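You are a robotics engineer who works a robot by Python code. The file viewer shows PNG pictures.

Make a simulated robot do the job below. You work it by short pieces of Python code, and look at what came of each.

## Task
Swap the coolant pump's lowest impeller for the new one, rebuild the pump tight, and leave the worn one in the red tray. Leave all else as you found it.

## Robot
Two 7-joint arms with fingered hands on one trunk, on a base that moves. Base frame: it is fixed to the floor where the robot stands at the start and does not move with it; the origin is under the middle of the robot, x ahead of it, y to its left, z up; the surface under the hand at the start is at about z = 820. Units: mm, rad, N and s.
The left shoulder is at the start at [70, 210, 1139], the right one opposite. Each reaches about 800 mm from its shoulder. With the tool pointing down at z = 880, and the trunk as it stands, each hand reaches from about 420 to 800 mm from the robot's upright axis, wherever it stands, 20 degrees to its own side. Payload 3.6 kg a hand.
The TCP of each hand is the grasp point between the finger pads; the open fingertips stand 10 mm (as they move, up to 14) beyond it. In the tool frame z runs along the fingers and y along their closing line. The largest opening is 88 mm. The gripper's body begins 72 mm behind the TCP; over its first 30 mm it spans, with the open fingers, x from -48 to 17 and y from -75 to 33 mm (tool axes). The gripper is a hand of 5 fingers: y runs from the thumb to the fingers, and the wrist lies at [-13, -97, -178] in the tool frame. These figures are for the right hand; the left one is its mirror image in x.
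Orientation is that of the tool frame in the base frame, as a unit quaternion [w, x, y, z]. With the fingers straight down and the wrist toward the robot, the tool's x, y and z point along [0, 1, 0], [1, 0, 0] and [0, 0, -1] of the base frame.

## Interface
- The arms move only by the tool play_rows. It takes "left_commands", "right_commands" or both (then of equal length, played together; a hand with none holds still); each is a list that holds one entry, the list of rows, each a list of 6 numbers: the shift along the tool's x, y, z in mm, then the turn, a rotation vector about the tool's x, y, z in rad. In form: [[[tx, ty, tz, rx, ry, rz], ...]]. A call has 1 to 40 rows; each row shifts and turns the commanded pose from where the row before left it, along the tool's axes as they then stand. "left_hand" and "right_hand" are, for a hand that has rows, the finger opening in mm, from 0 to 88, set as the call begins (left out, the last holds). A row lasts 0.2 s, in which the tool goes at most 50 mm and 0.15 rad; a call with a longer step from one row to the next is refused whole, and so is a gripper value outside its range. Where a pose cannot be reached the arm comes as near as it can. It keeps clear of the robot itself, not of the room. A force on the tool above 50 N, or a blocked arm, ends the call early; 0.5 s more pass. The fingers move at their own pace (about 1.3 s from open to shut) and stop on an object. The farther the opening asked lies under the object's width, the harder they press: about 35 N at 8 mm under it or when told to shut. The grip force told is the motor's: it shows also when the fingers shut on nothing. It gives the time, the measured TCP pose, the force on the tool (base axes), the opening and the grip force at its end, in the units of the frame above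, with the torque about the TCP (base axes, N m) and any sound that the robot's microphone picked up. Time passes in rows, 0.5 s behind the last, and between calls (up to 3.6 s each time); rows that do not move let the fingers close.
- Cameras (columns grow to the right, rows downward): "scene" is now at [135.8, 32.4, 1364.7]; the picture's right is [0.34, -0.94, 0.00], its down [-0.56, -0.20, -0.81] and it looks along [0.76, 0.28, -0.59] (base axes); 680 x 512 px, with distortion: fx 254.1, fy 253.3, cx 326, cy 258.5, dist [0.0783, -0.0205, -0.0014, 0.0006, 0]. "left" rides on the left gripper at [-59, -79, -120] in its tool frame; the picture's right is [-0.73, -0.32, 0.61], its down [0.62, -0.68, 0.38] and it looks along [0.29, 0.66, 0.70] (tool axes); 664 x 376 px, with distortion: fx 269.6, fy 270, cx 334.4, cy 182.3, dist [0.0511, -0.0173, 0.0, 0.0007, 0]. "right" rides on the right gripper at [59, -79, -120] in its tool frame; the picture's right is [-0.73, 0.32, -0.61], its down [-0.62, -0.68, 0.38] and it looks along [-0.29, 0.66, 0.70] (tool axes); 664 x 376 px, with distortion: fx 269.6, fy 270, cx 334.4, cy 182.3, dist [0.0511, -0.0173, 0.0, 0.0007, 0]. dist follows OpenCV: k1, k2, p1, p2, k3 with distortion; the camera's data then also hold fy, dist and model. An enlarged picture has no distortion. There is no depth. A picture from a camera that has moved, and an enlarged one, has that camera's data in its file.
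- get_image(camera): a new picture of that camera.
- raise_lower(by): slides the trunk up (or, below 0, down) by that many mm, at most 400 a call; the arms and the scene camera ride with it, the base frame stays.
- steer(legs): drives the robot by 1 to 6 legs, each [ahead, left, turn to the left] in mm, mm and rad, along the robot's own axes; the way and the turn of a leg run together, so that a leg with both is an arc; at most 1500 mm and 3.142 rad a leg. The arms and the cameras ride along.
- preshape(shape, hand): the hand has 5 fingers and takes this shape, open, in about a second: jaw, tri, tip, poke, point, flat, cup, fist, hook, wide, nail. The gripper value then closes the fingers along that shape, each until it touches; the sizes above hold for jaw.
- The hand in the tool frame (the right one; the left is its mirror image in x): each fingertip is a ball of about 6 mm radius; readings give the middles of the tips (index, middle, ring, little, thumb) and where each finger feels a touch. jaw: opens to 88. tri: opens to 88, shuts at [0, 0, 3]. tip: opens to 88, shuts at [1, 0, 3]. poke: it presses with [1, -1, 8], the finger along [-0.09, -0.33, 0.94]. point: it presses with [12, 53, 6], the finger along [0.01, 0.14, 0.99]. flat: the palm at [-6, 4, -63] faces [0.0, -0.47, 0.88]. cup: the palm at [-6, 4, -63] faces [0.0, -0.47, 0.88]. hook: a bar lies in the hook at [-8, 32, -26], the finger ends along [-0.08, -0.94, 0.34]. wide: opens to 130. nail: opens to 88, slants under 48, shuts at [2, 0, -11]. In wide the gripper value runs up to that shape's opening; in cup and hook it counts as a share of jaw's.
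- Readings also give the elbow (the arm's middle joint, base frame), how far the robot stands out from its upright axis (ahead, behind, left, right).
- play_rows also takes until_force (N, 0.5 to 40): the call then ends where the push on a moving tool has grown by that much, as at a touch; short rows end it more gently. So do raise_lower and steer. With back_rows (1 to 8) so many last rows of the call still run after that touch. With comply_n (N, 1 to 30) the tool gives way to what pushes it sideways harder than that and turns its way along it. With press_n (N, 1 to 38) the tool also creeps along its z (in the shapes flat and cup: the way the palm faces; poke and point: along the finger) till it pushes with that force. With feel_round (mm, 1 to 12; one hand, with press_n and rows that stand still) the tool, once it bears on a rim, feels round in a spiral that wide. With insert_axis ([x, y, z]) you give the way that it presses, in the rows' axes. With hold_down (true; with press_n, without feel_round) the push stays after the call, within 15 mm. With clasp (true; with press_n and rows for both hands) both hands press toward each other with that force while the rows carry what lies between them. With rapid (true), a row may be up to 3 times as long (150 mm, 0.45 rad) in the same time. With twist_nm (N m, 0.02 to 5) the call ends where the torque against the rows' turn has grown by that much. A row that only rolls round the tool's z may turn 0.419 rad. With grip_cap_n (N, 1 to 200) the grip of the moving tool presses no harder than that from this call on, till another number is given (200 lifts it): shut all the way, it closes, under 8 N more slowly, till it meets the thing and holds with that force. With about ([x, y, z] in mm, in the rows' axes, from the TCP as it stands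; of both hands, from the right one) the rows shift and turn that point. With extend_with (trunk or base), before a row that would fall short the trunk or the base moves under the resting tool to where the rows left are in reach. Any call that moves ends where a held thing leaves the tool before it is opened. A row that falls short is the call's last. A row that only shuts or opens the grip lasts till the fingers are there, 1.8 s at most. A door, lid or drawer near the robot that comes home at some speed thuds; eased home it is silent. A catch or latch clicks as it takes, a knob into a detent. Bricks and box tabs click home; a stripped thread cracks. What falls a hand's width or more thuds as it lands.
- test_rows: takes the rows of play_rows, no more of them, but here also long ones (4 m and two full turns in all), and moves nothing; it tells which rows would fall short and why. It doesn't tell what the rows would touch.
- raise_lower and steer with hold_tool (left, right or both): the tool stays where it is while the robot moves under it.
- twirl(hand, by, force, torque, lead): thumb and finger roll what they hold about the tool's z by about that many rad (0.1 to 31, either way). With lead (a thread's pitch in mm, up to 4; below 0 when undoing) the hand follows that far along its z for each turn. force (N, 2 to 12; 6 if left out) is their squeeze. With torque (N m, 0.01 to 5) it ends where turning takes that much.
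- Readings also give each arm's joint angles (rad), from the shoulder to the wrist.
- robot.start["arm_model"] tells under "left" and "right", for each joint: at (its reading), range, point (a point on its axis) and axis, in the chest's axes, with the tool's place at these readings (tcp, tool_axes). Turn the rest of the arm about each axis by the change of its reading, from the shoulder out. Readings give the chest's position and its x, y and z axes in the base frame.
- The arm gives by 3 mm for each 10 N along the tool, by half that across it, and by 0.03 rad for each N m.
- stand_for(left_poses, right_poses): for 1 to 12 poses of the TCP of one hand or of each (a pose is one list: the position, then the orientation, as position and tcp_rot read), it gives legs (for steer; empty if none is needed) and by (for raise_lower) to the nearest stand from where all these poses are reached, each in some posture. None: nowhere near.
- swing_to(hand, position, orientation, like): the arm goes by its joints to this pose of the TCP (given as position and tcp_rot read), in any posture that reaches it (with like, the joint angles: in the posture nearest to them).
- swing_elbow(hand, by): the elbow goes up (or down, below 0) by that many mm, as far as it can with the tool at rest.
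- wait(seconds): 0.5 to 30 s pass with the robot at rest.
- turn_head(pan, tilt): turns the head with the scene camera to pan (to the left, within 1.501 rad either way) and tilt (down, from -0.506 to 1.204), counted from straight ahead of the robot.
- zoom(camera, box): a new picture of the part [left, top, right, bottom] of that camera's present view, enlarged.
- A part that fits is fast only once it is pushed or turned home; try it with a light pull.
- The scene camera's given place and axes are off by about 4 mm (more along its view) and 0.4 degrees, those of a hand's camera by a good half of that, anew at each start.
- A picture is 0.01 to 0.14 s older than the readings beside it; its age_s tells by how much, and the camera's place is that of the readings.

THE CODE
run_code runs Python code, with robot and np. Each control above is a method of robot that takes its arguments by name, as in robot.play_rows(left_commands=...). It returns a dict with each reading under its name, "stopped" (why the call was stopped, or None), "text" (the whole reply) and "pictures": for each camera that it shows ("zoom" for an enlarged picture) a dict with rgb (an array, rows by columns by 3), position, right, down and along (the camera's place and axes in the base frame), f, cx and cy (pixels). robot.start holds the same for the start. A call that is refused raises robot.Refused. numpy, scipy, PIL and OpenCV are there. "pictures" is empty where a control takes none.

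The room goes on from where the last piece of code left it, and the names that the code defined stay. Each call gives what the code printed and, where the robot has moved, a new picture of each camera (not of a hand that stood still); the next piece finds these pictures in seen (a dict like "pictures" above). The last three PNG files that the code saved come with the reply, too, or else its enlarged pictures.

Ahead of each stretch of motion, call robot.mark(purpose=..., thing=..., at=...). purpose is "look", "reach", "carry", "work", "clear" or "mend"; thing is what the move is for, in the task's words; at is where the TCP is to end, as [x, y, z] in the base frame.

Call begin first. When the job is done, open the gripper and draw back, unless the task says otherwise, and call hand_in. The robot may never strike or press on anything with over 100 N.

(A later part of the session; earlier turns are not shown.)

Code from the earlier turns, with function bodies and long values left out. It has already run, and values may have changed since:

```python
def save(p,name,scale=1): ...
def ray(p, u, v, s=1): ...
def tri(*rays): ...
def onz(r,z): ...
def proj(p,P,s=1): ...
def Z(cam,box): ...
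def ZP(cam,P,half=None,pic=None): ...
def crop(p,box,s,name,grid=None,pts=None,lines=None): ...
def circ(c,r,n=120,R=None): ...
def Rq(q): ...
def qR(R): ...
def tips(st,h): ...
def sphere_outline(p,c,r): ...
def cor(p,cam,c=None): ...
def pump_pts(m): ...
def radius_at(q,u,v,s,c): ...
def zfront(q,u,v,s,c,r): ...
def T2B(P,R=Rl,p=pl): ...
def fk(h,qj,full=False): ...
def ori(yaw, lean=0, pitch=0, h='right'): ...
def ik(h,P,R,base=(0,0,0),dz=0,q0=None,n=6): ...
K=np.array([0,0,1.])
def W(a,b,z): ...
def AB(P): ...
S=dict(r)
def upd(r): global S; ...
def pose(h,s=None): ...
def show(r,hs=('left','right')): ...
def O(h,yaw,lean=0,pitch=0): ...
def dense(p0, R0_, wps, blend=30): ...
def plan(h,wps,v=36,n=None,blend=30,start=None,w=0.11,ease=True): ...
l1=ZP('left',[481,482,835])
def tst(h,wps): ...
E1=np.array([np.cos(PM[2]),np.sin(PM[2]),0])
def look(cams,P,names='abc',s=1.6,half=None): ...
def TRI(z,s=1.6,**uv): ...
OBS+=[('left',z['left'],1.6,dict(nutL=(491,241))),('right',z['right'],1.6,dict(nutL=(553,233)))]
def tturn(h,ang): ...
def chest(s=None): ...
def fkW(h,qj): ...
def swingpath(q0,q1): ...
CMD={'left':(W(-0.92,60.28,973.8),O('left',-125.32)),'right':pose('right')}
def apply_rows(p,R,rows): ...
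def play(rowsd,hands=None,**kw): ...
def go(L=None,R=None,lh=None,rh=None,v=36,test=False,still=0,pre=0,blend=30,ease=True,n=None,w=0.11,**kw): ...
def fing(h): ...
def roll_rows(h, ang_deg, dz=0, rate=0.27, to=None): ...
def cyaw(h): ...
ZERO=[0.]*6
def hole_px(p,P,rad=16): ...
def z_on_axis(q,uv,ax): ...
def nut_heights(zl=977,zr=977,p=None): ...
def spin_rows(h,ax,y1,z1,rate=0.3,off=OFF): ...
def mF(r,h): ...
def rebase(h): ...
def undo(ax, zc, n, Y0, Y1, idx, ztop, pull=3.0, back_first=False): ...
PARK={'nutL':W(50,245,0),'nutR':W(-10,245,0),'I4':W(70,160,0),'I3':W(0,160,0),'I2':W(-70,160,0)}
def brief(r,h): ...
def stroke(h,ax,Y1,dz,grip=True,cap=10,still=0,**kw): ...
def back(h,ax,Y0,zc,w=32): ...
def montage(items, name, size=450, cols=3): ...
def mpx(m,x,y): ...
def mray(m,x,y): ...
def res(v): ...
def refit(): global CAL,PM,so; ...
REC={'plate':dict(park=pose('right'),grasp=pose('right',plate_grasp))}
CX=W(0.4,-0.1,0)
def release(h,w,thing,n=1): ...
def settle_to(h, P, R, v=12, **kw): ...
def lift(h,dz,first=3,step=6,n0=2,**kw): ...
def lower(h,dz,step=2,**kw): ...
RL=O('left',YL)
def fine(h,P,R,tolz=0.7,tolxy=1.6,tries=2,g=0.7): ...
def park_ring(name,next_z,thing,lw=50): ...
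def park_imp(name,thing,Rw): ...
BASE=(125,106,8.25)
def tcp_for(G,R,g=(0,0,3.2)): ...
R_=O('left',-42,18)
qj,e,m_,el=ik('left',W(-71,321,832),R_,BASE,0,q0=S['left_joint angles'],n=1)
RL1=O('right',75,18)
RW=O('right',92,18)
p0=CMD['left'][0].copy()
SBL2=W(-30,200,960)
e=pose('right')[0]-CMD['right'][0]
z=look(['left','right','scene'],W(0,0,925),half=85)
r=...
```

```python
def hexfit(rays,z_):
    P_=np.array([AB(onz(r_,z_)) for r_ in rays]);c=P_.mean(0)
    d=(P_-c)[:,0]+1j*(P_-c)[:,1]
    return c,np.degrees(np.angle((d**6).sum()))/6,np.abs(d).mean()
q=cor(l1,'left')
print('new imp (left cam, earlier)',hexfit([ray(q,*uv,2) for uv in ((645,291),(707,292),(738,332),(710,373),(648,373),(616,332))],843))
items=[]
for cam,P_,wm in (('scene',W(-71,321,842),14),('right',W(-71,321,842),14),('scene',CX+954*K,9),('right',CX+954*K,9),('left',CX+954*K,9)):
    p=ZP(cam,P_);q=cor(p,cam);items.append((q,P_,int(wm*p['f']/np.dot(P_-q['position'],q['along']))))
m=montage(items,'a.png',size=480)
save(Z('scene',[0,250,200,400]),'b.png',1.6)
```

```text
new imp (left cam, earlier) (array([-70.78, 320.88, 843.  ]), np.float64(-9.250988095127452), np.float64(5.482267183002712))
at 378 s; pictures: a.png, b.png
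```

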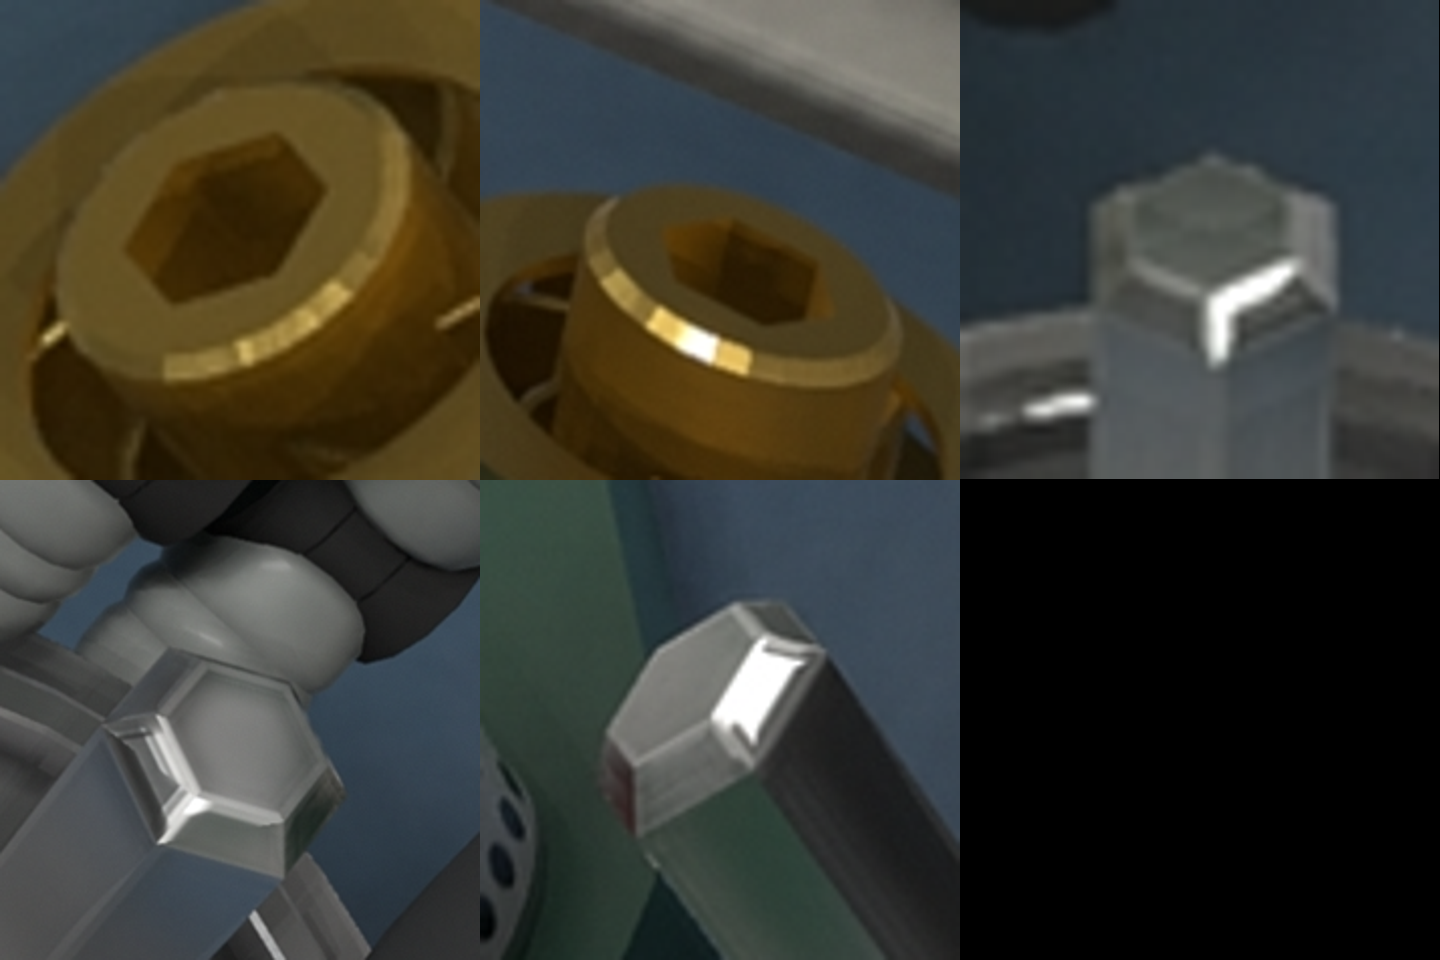

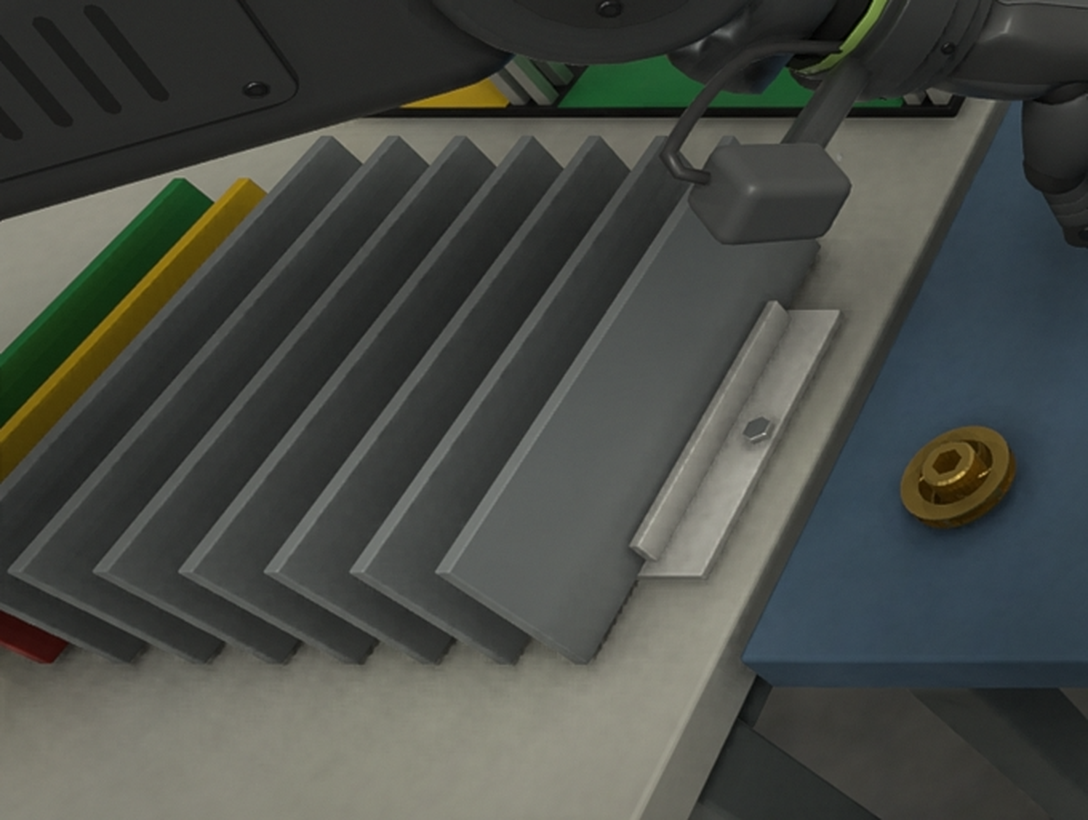

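```python
print('new, scene',hexfit([mray(m,*xy) for xy in ((279,132),(328,191),(277,277),(174,303),(125,245),(177,157))],843))
print('shaft top, right',hexfit([mray(m,*xy) for xy in ((203,668),(288,686),(320,760),(279,818),(192,795),(161,718))],954.7))
print('shaft shoulder, right',hexfit([mray(m,*xy) for xy in ((171,648),(299,684),(345,795),(283,874),(160,843),(107,724))],952.7))
pb=cor(Z('scene',[0,250,200,400]),'scene')
bt=AB(onz(ray(pb,588,663,1.6),822));print('plate foot',bt)
o,d=ray(pb,447,571,1.6);t=(bt[0]-AB(o)[0])/(d@E1);print('plate top',AB(o+t*d))
for yaw in (-41,-101):
    R_=O('left',yaw,18);qj,e,m_,el=ik('left',W(-71,321,832),R_,BASE,0,q0=S['left_joint angles'],n=1);print(yaw,qj,m_,AB(el),'cam',AB(W(-71,321,832)+R_@[-59,-79,-120]),'wrist',AB(W(-71,321,832)+R_@[13,-97,-178]))
print(S['left_joint angles'],AB(S['left_elbow']))
```

```text
new, scene (array([-69.83, 322.01, 843.  ]), np.float64(-10.612624365260059), np.float64(5.5019711283963915))
shaft top, right (array([  0.07,  -1.47, 954.7 ]), np.float64(-0.1533515944431791), np.float64(3.322659057699227))
shaft shoulder, right (array([  0.44,  -1.08, 952.7 ]), np.float64(-0.7712752811168383), np.float64(4.991489012055603))
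plate foot [-139.13  435.04  822.  ]
plate top [-139.13  436.6   898.72]
-41 [ 1.13  1.48 -1.57  1.85  2.1  -0.71 -0.63] 0.6585076294480927 [-355.62  514.8  1115.74] cam [-143.11  358.47  964.36] wrist [-100.01  435.48  997.27]
-101 [ 1.71  1.04 -2.26  1.47  2.44 -1.29 -1.6 ] 0.12177786379715139 [-231.52  464.71 1145.65] cam [-74.61 402.18 964.36] wrist [ 13.64 403.36 997.27]
[1.943, 1.218, -2.012, 2.142, 1.684, -0.784, -0.096] [-284.05  492.68 1178.3 ]
at 378 s; pictures: 491_zoom.png
```

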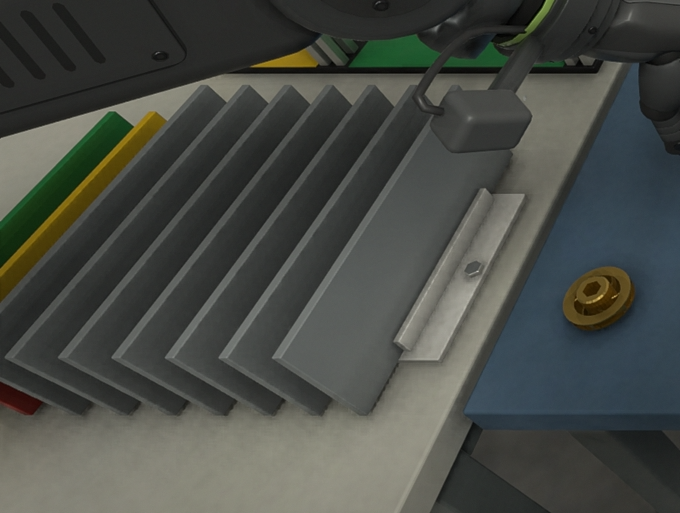

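```python
NEW=W(-70.6,321.3,0);RN=O('left',-41.3,18)
r=lift('right',86,first=6,n0=1,step=8)
Rw=[(tcp_for(W(-25,-135,1000),RL1),RL1,45),(tcp_for(PARK['R1']+895*K,RL1),RL1,35),(tcp_for(PARK['R1']+843*K,RL1),RL1)]
Lw=[(tcp_for(W(-60,300,915),RN),O('left',-52,14),30),(tcp_for(NEW+862*K,RN),RN)]
t=go(Lw,Rw,test=True)
if 'every row' in t['text']:
    r=go(Lw,Rw,lh=52,v=32)
    r=lower('right',16,until_force=3);REC['R1']['park']=pose('right')
print(S['left_joint angles'],S['right_joint angles'])
z=look(['left'],NEW+838*K,half=60)
save(ZP('scene',W(0,0,885)),'b.png',1.6)
```

```text
t380.3 right ab [   0.6     0.27 1002.9 ] yaw 74.9 err [-2.52  0.25  1.88] [-0.2 -0.1 -0.1] F [ 0.   0.3 -2.2] T [0.02, 0.02, 0.02] w 48.6 gf 15.1 
10 every row is in reach
left 
t383.0 left ab [-70.91 322.42 864.8 ] yaw -41.2 err [-0.97  0.38 -0.24] [ 0.2 -0.1  0.1] F [-0.2 -0.5 -0.2] T [0.01, 0.01, 0.01] w 52.8 gf 0.0 
t383.0 right ab [ -57.53 -174.17  846.4 ] yaw 75.0 err [-3.49 -1.91  0.36] [-0.1 -0.   0. ] F [ 0.2  0.1 -1.5] T [-0.02, 0.0, 0.01] w 48.0 gf 14.9 
t384.8 right ab [ -56.45 -173.02  840.4 ] yaw 75.1 err [0. 0. 0.] [0. 0. 0.] F [-0.6 -0.4 -0.6] T [-0.02, 0.01, -0.01] w 47.1 gf 15.0 ["stopped in row 7 (right hand): the force on the tool changed by as much as was asked; the commanded pose now lies on the row's line, as far along as t"]
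[1.684, 1.504, -2.068, 1.899, 2.11, -0.737, -0.593] [1.304, 1.04, -1.669, 1.78, 2.058, -0.935, -0.754]
at 385 s; pictures: scene, right, left, a.png, b.png
```

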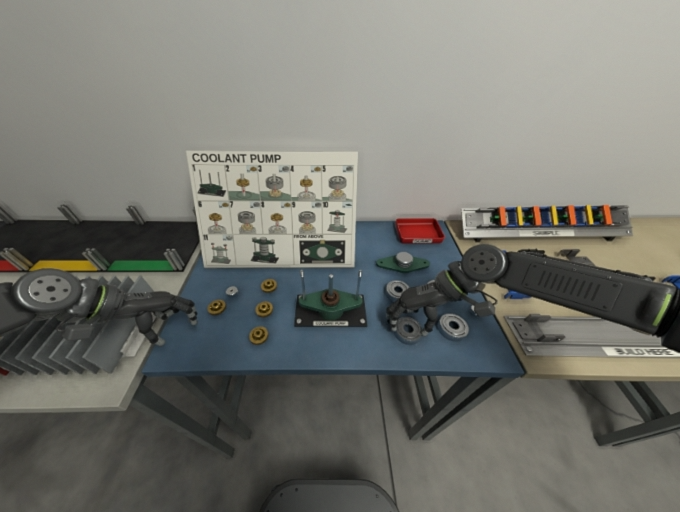

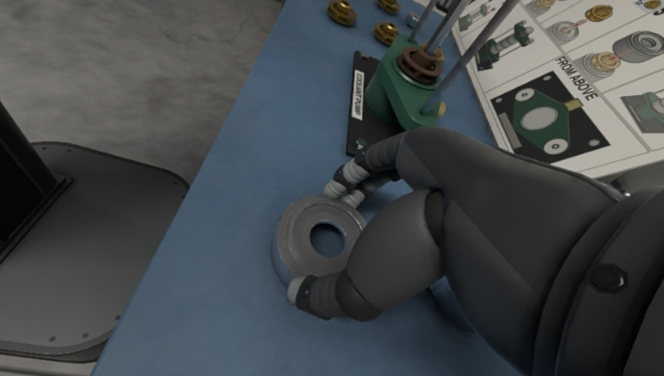

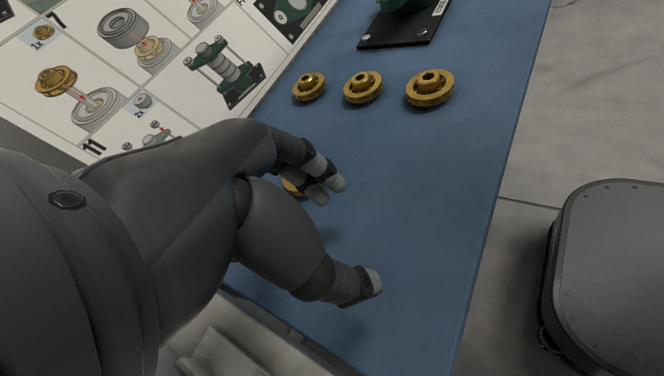

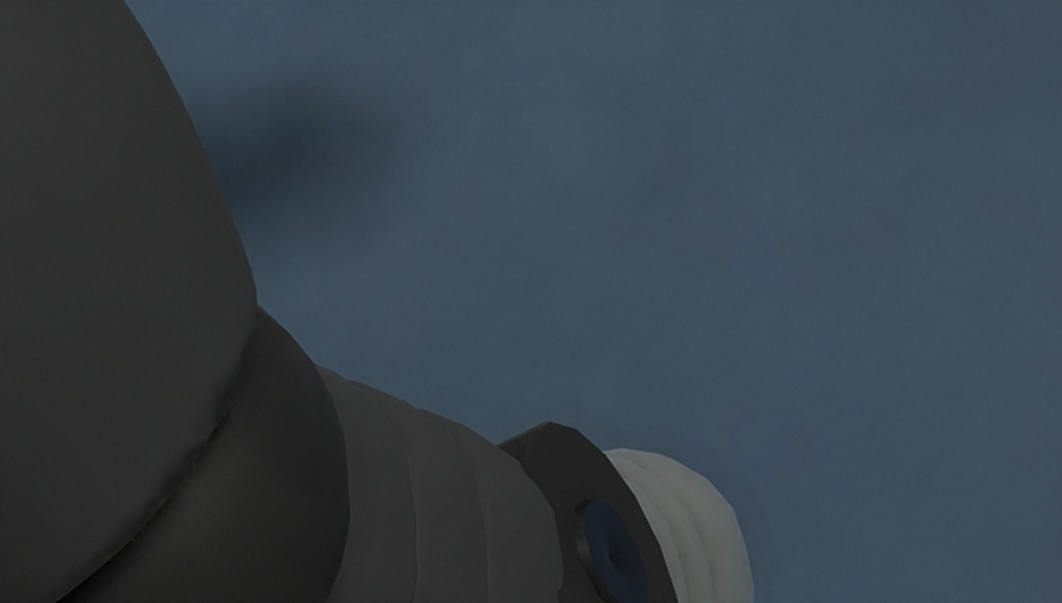

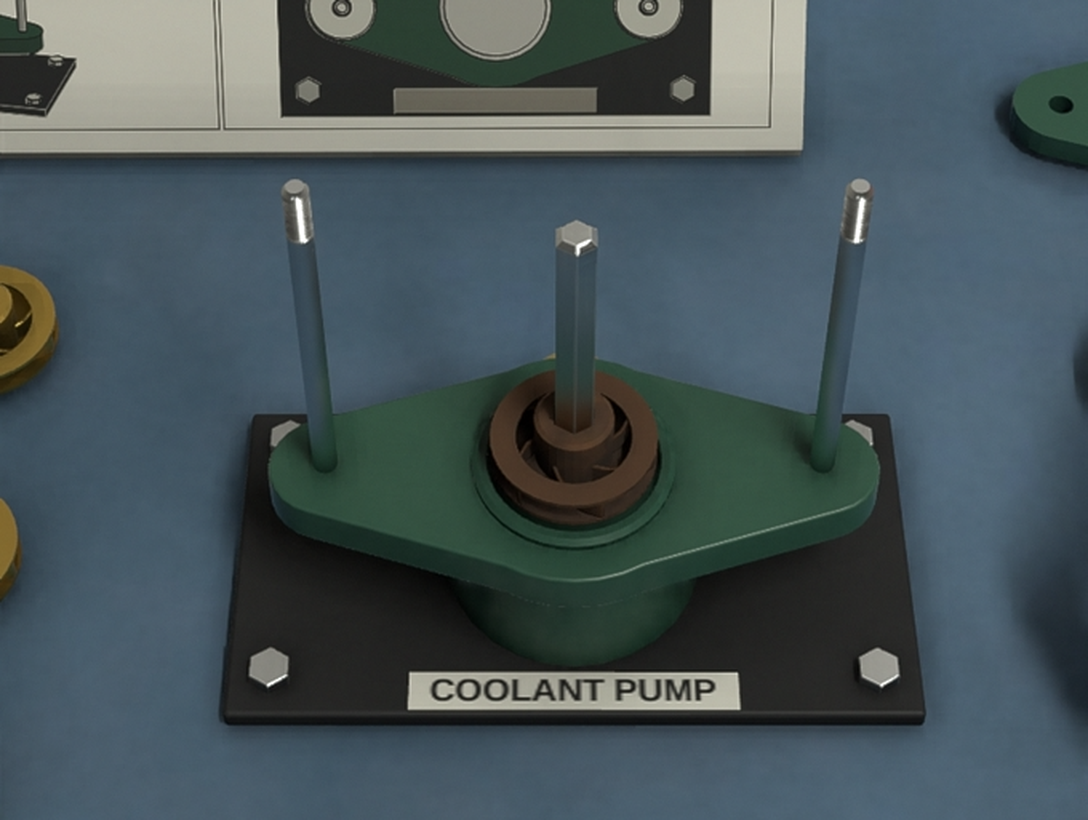

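```python
print(S['text'][:1200])
sc2=robot.get_image(camera='scene')['pictures']['scene']
Pn=onz(ray(cor(sc2,'scene'),216,307),838);print(AB(Pn))
zn=ZP('scene',Pn);save(zn,'a.png',1.8)
save(Z('scene',[0,250,240,420]),'b.png',1.8)
```

```text
time: 384.8
left_position: [478.8, 480.7, 864.7]
left_tcp_rot: [0.074, 0.868, 0.472, -0.136]
left_force: [-0.2, 0.9, 0.1]
left_torque: [-0.01, -0.02, 0.02]
left_grip_width: 52.8
left_finger_force: 0.1
left_shape: tri
left_fingertips: [[-6.4, 31.7, 4.4], [8.5, 32.2, 3.2], [21.3, -5.9, -47.3], [31.3, -6.9, -51.6], [-0.3, -31.8, 3.1]]
left_joint angles: [1.684, 1.504, -2.068, 1.899, 2.11, -0.737, -0.593]
left_elbow: [164.8, 631.8, 1139.2]
right_position: [566.2, -7.0, 840.4]
right_tcp_rot: [-0.155, 0.056, 0.986, 0.007]
right_force: [-0.5, -0.5, -0.6]
right_torque: [-0.02, 0.01, -0.01]
right_grip_width: 47.1
right_finger_force: 15.0
right_shape: tri
right_fingertips: [[7.3, 32.3, 3.2], [-6.8, 33.1, 3.2], [-20.6, -3.5, -54.3], [-31.0, -5.2, -60.0], [0.4, -30.9, 2.0]]
right_touch: [[5.3, 28.9, 2.9], [-7.4, 30.8, 2.7], -, -, [-0.2, -27.3, 3.8]]
right_joint angles: [1.304, 1.04, -1.669, 1.78, 2.058, -0.935, -0.754]
right_elbow: [427.3, -313.1, 1097.3]
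right joints allow a turn about the tool's z of: [3.142, -1.047]
trunk travel left (down, up): [-683.0, 257.0]
robot x, y, heading: [121.7, 106.0, 0.144]
stands out: [515.0, 267.0, 577.0, 528.0]
chest position: [123.1, 106.4, 1146.0]
chest ax
[  2.54 272.77 838.  ]
at 385 s; pictures: a.png, b.png
```

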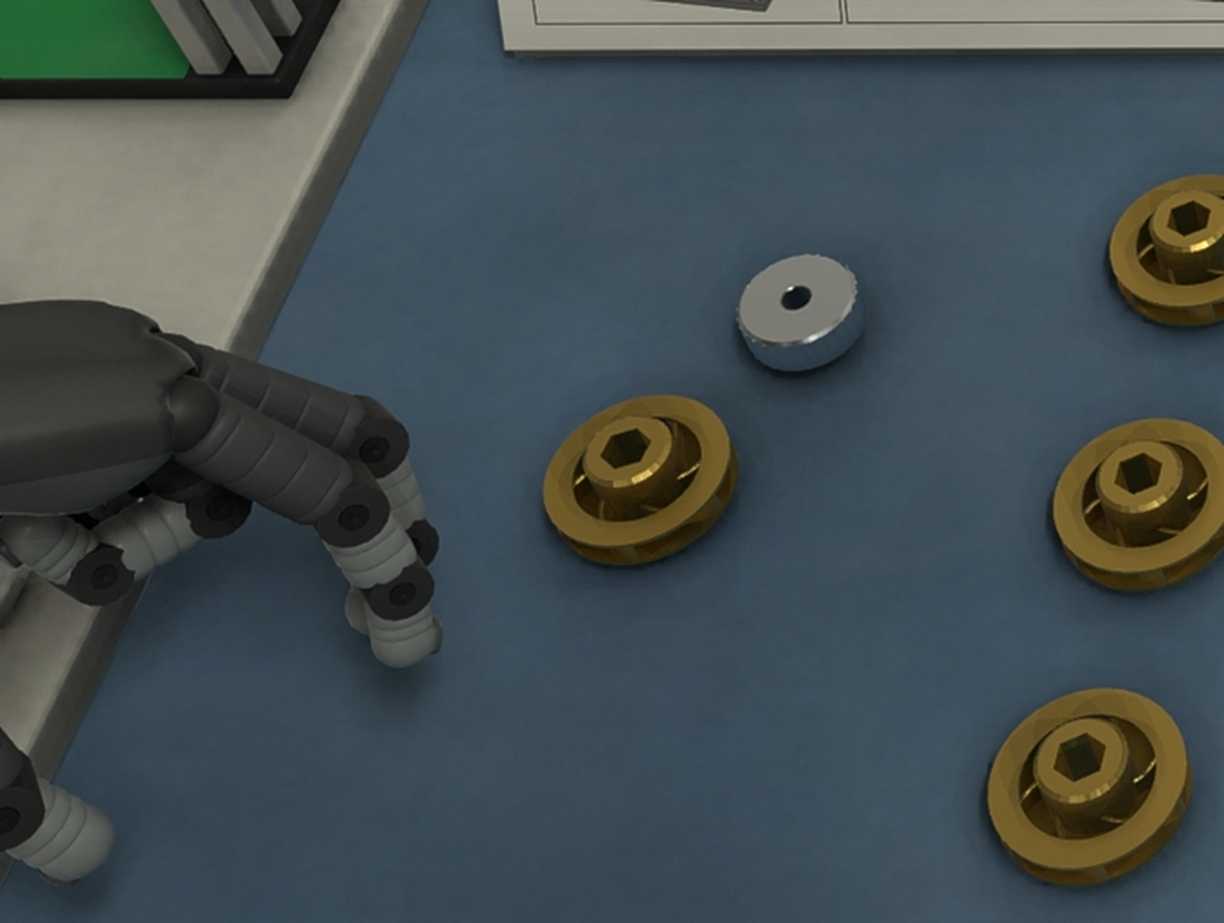

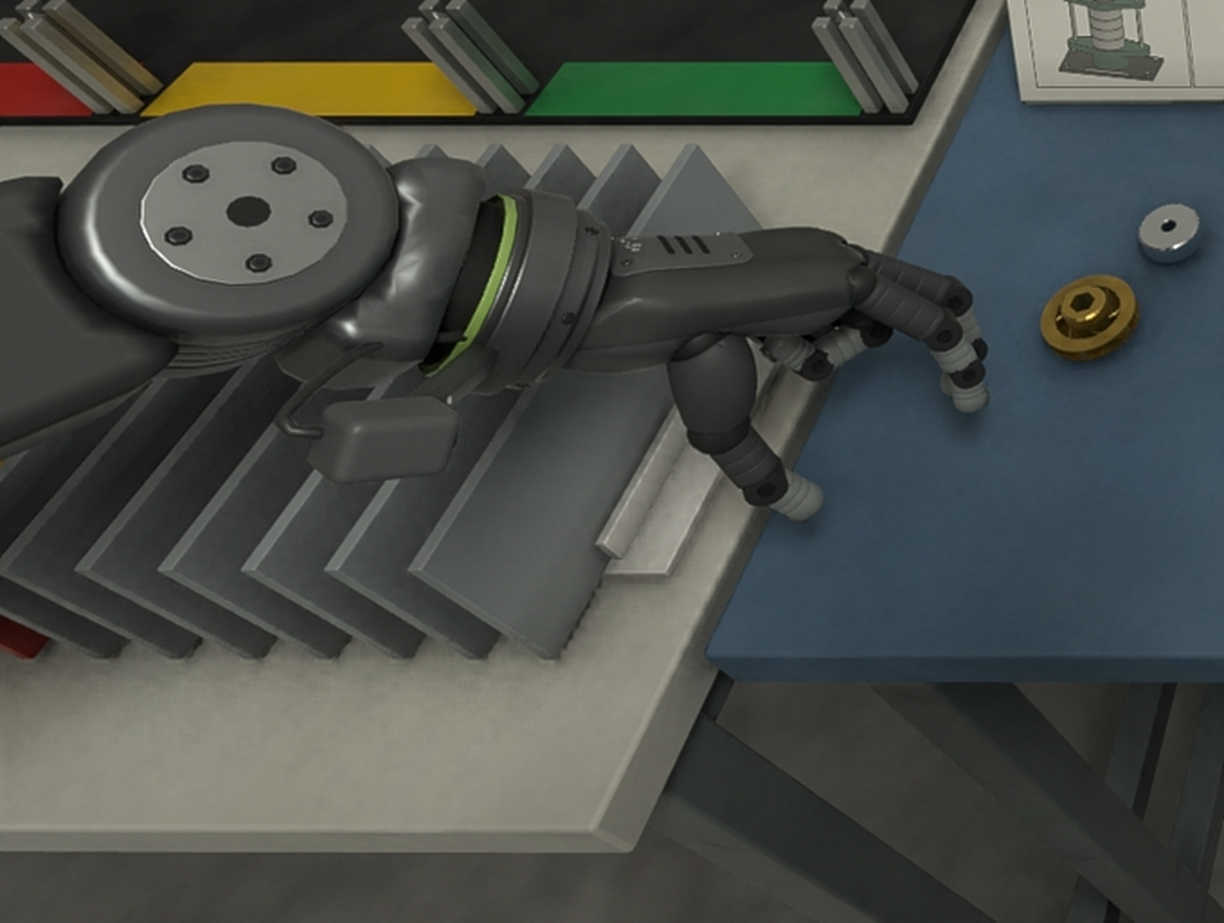

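```python
items=[]
for cam,P_,wm in (('scene',W(2.5,273,842),13),('right',W(2.5,273,842),30)):
    p=ZP(cam,P_);q=cor(p,cam);items.append((q,P_,int(wm*p['f']/np.dot(P_-q['position'],q['along']))))
m=montage(items,'a.png',size=700,cols=2)
```

```text
at 385 s; pictures: a.png
```

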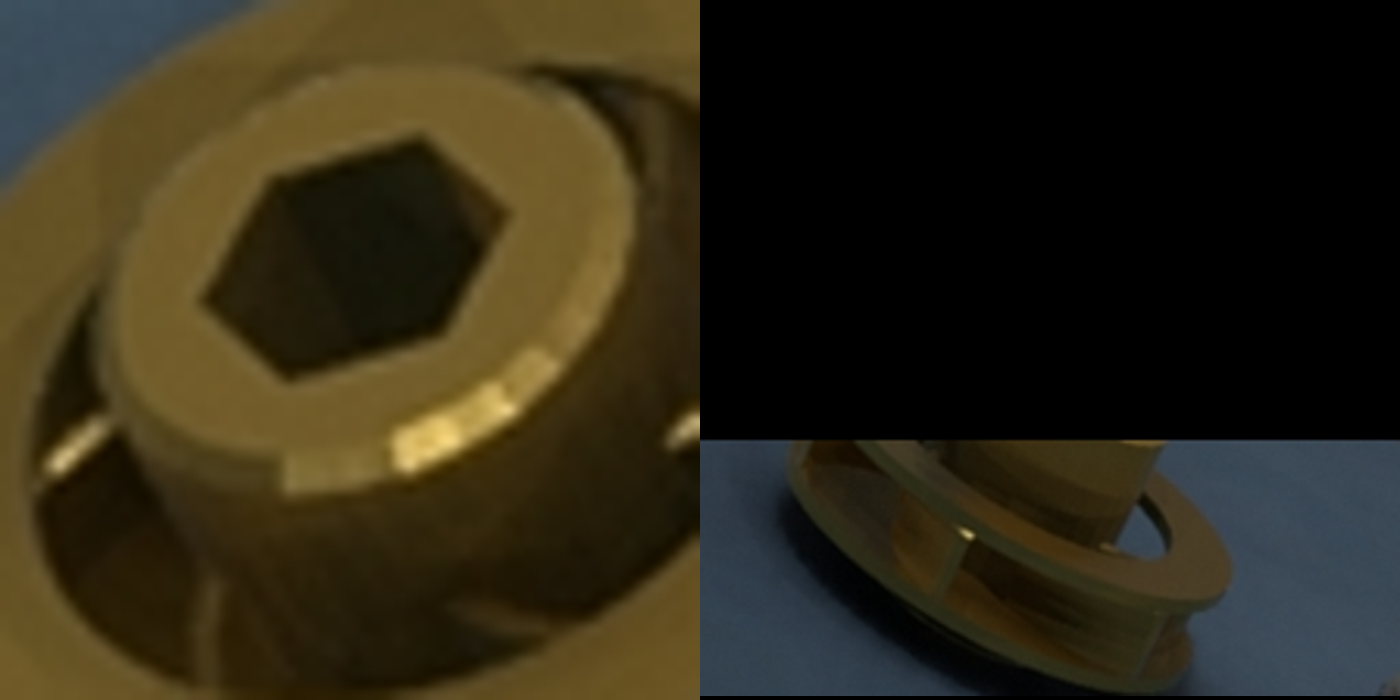

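```python
c,ang,rad=hexfit([mray(m,*xy) for xy in ((420,131),(514,212),(444,336),(288,383),(198,299),(272,178))],843);print(c,ang,rad)
NEW=W(c[0],c[1],0)
for k in (0,1):
    yaw=-92+(ang+0.5)+60*k
    R_=O('left',yaw,18)
    for z_ in (830,900):
        qj,e,m_,el=ik('left',tcp_for(NEW+z_*K,R_),R_,BASE,7,q0=S['left_joint angles'],n=1);print(round(yaw,1),z_,qj,round(m_,2),AB(el))
```

```text
[  6.54 274.21 843.  ] -8.913570452320345 5.490941935058074
-100.4 830 [ 1.6   0.74 -2.2   1.1   2.59 -1.35 -1.64] 0.06 [-163.72  399.96 1136.29]
-100.4 900 [ 1.8   0.77 -2.28  1.21  2.64 -1.41 -1.56] 0.0 [-173.95  409.62 1181.47]
-40.4 830 [ 1.44  1.2  -1.87  1.65  2.15 -0.65 -0.55] 0.69 [-270.78  486.78 1119.61]
-40.4 900 [ 1.53  1.26 -1.77  1.74  2.06 -0.8  -0.39] 0.61 [-287.03  495.36 1136.46]
at 385 s; pictures: none, as the robot has not moved
```

```python
print('nut',AB(onz(ray(cor(zn,'scene'),795,297,1.8),837.3)))
RN=O('left',-40.4,18)
release('right',68,'lowest stage ring');p0=CMD['right'][0].copy();CMD['right']=(p0,RL1)
robot.mark(purpose='reach',thing='worn impeller',at=tcp_for(CX+876.8*K,RW).tolist())
Rw=[(p0+100*K,RL1,50),(tcp_for(W(-20,-110,1005),RW),RW,40),(tcp_for(CX+1003*K,RW),RW,20),(tcp_for(CX+968*K,RW),RW)]
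Lw=[(tcp_for(W(-30,295,875),RN),RN,20),(tcp_for(NEW+866*K,RN),RN)]
r=go(Lw,Rw,lh=46,v=24)
print(S['left_joint angles'],S['right_joint angles'])
e=pose('right')[0]-CMD['right'][0]
r=go(R=[(tcp_for(CX+900*K,RW)-0.7*e,RW)],rh=50,v=14,pre=1,until_force=4)
z=look(['left'],NEW+838*K,half=60)
save(ZP('scene',W(0,0,915)),'b.png',1.6);save(ZP('right',W(0,0,915),half=110),'c.png',1.6)
```

```text
nut [ 52.75 250.33 837.3 ]
t386.4 right ab [ -58.57 -171.59  839.3 ] yaw 75.0 err [-2.11  1.43 -1.1 ] [ 0.1 -0.  -0. ] F [ 0.1 -0.  -0. ] T [-0.01, -0.01, -0.02] w 68.2 gf 0.0 
t390.1 left ab [  6.58 274.58 866.7 ] yaw -40.6 err [-0.6  -0.38 -2.34] [ 0.1 -0.  -0.2] F [-0.3 -0.4  0.9] T [0.01, 0.03, 0.02] w 45.6 gf 0.0 
t390.1 right ab [  2.44   0.4  971.8 ] yaw 92.1 err [1.05 0.46 0.76] [-0.3 -0.1  0.1] F [-1.  -0.1 -0.1] T [-0.01, -0.03, 0.01] w 68.2 gf 0.0 
[1.679, 1.223, -2.042, 1.73, 2.162, -0.675, -0.48] [1.625, 0.449, -1.656, 1.41, 2.272, -1.196, -0.691]
t394.2 right ab [  3.04  -1.   903.4 ] yaw 92.1 err [ 2.39 -0.61  0.89] [-0.3 -0.1  0.1] F [-0.6 -0.3 -0.1] T [0.0, 0.04, -0.01] w 50.2 gf 0.1
at 394 s; pictures: scene, right, left, a.png, b.png, c.png
```

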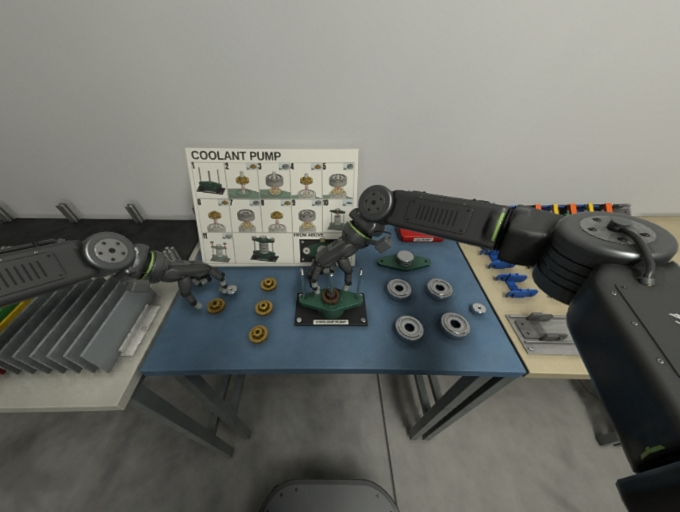

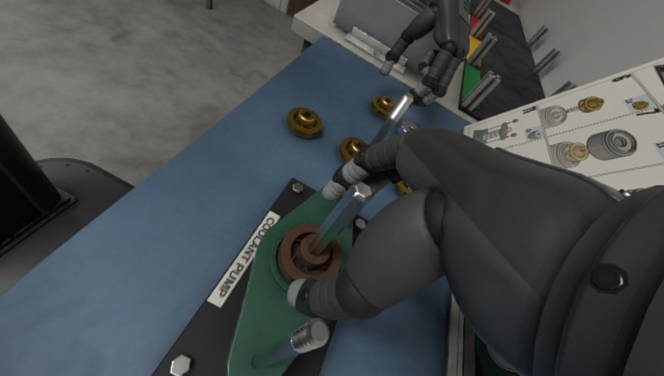

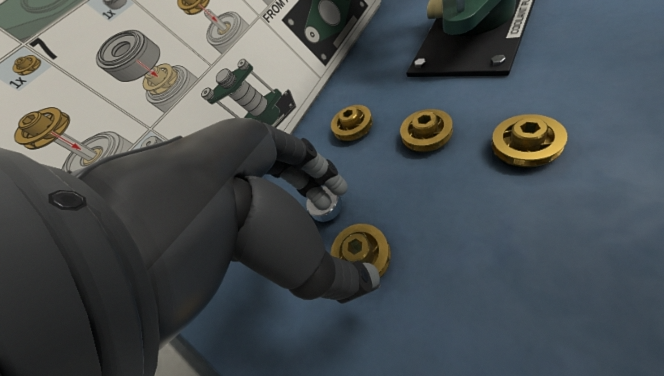

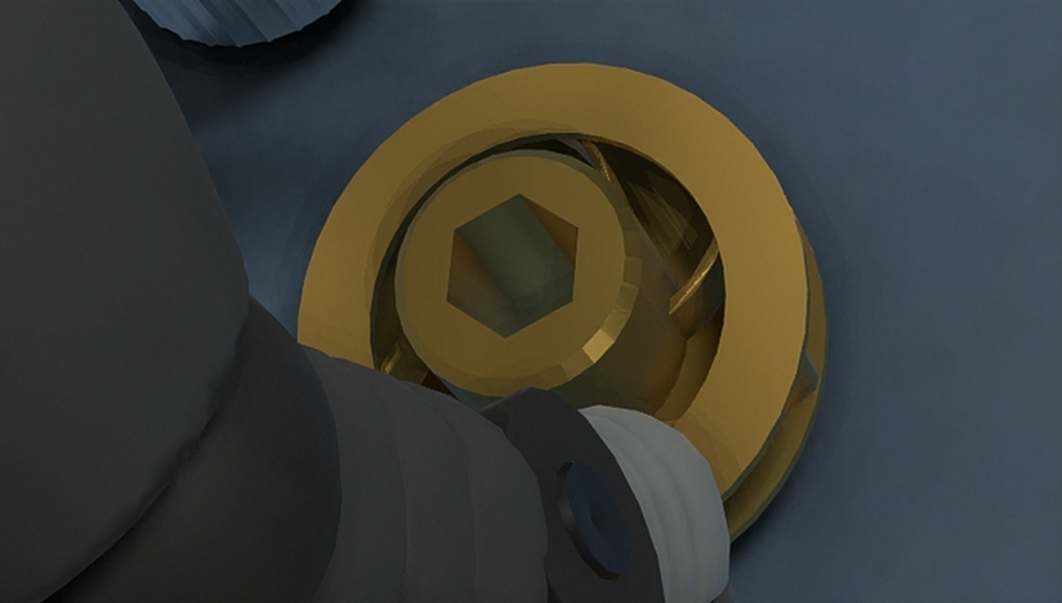

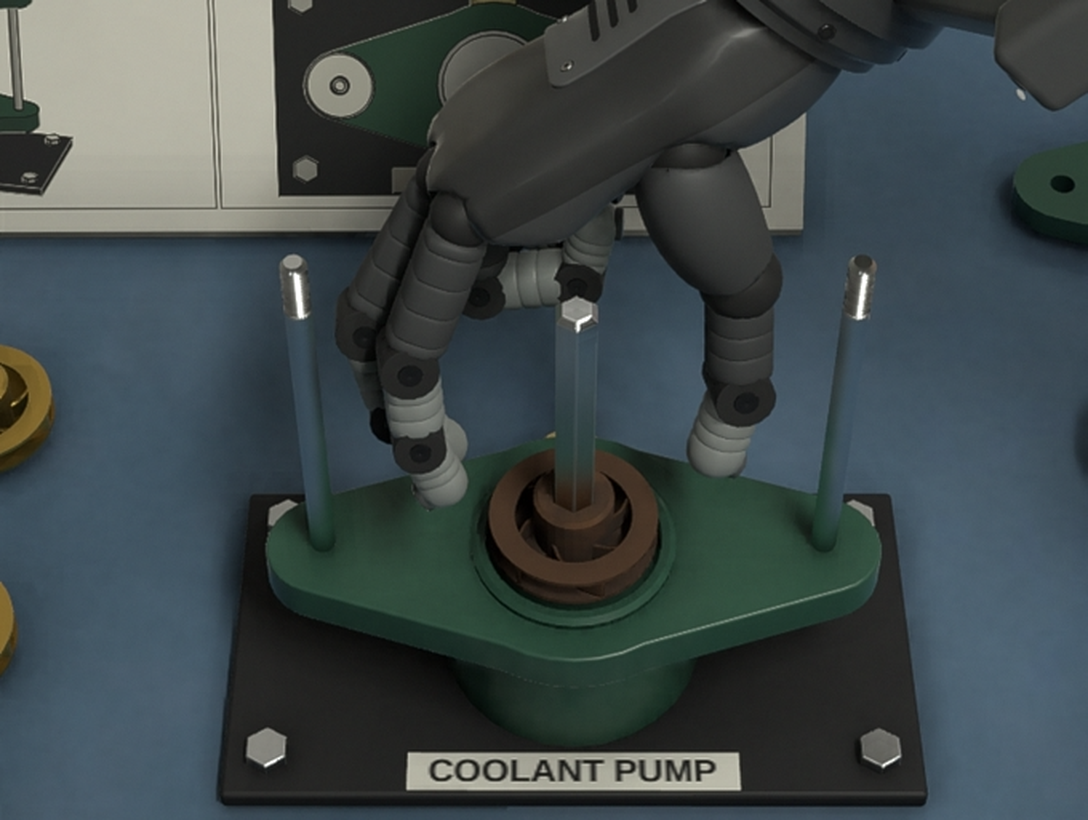

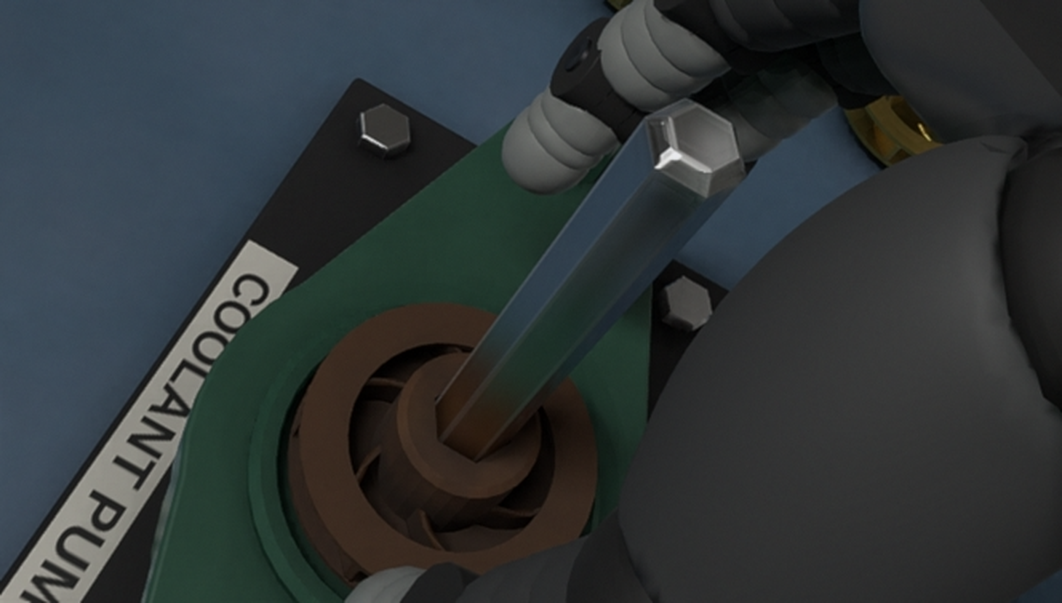

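```python
zl_new=z['left']
print('new imp by left cam',hexfit([ray(cor(zl_new,'left'),*uv,1.6) for uv in ((520,193),(579,228),(573,300),(505,338),(447,302),(454,231))],842.5))
e=pose('right')[0]-CMD['right'][0]
tg=tcp_for(CX+876.3*K,RW)+0.5*E1
r=go(R=[(tg-0.9*e,RW)],n=7,ease=False,until_force=3)
fine('right',tg,RW,tolz=0.6,tolxy=1.8,tries=1)
r=play({'right':[ZERO]*7},{'right':0},grip_cap_n=16);fing('right')
robot.mark(purpose='carry',thing='worn impeller',at=W(290,-280,845).tolist())
r=lift('right',10,first=1.5,n0=2,step=1.8,until_force=6,comply_n=1.5);fing('right')
save(ZP('scene',W(0,0,905)),'b.png',1.6);save(ZP('right',W(0,0,895),half=90),'c.png',1.6)
```

```text
new imp by left cam (array([  6.66, 275.72, 842.5 ]), np.float64(-8.687603563179023), np.float64(5.531974944243046))
t396.1 right ab [  0.53  -0.23 880.  ] yaw 92.1 err [ 0.79 -0.71  1.45] [-0.3 -0.1  0.1] F [-0.1 -0.4 -0.3] T [0.02, 0.01, 0.02] w 50.0 gf 0.0 
t396.7 right ab [  1.92   0.98 879.3 ] yaw 92.1 err [1.23 0.38 1.21] [-0.3 -0.1  0.1] F [-0.5 -0.   0. ] T [0.03, -0.01, -0.01] w 50.0 gf 0.0 
t399.1 right ab [  0.94   0.52 880.5 ] yaw 92.0 err [ 0.25 -0.08  2.41] [ 0.  -0.1 -0. ] F [-0.3  1.2  1.7] T [0.25, 0.01, 0.01] w 31.7 gf 16.1 
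  tips [[8.2, 21.1, 3.9], [-7.1, 23.7, 3.1], [-21.2, -3.7, -53.9], [-31.0, -4.5, -58.4], [-0.3, -24.9, 1.8]] touch [[6.5, 17.7, 4.7], [-8.6, 22.5, 10.0], None, None, [-1.0, -19.8, 1.4]]
t400.2 right ab [  1.9    0.18 882.8 ] yaw 92.1 err [0. 0. 0.] [0. 0. 0.] F [0.2 1.8 3.4] T [-0.08, 0.02, 0.01] w 27.0 gf 16.0 ["stopped in row 3 (right hand): the force on the tool changed by as much as was asked; the commanded pose now lies on the row's line, as far along as t"]
  tips [[7.4, 17.0, 3.6], [-8.3, 22.2, 2.2], [-19.9, -3.9, -54.8], [-30.2, -4.0, -59.3], [2.3, -18.6, 2.5]] touch [[5.2, 17.3, 7.8], [-6.7, 18.9, 3.8], None, None, [-1.5, -20.0, 8.3]]
at 400 s; pictures: scene, right, b.png, c.png
```

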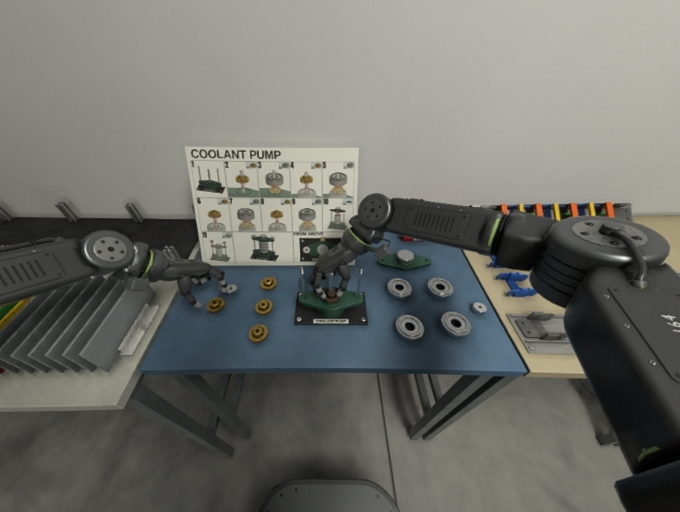

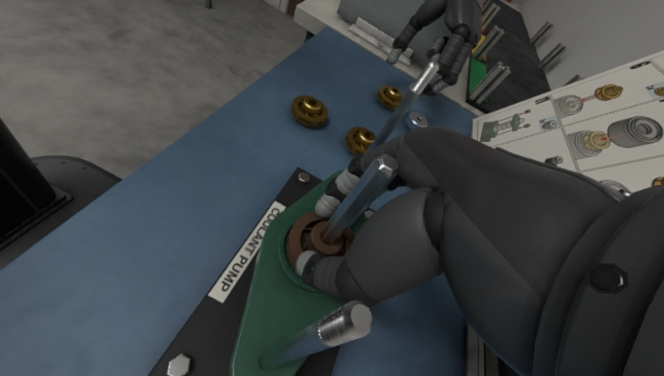

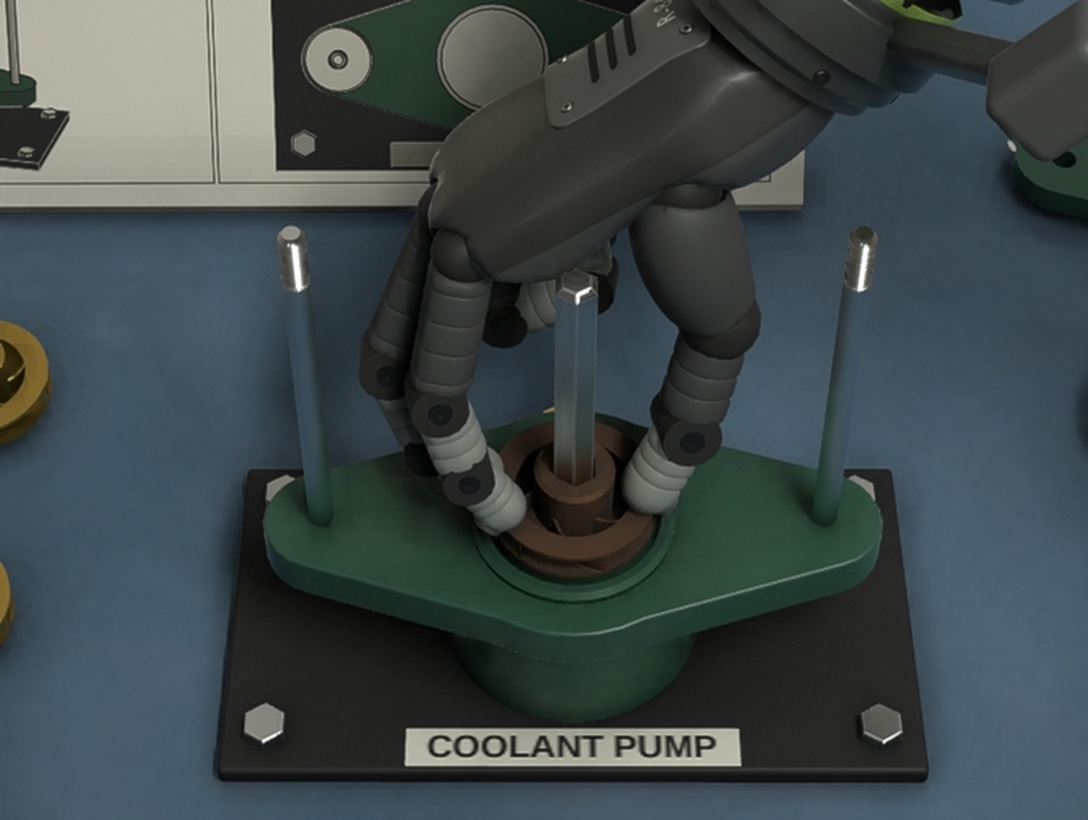

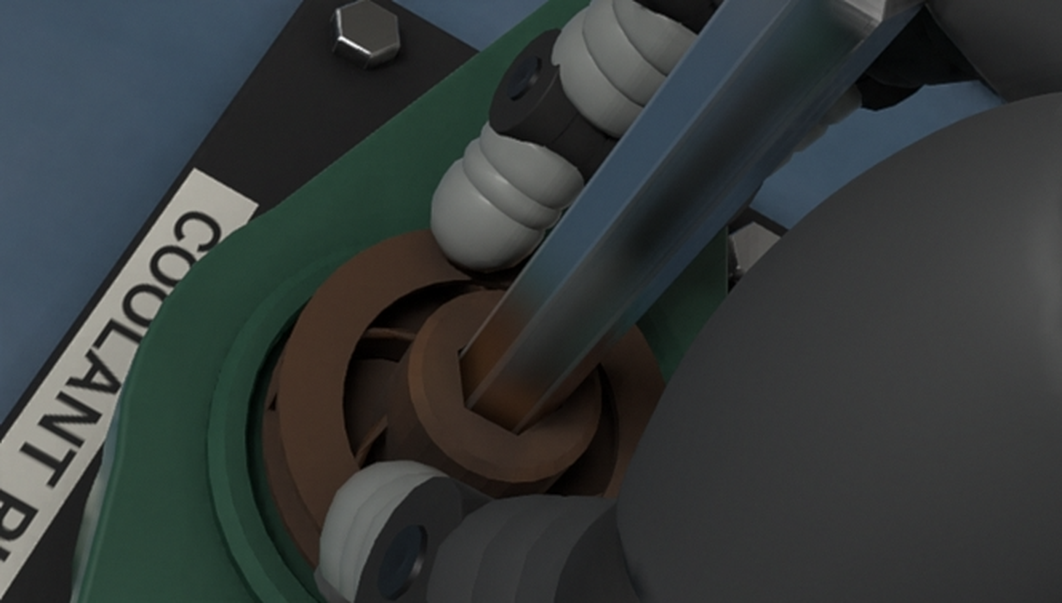

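```python
items=[]
for cam in ('scene','right'):
    P_=W(0,0,880);p=ZP(cam,P_,half=75 if cam=='right' else None);q=cor(p,cam);T=tips(S,'right')
    items.append((q,P_,int(30*p['f']/np.dot(P_-q['position'],q['along'])),T[[0,1,4]],[(circ(CX+888.3*K,8.6),'red'),(circ(CX+880.5*K,20),'cyan'),(circ(CX+871.5*K,23),'yellow')]))
m=montage(items,'a.png',size=760,cols=2)
print([AB(t) for t in T[[0,1,4]]])
```

```text
[array([ -6.86,  16.87, 881.68]), array([  8.3 ,  22.63, 878.16]), array([ -0.38, -18.52, 881.12])]
at 400 s; pictures: a.png
```

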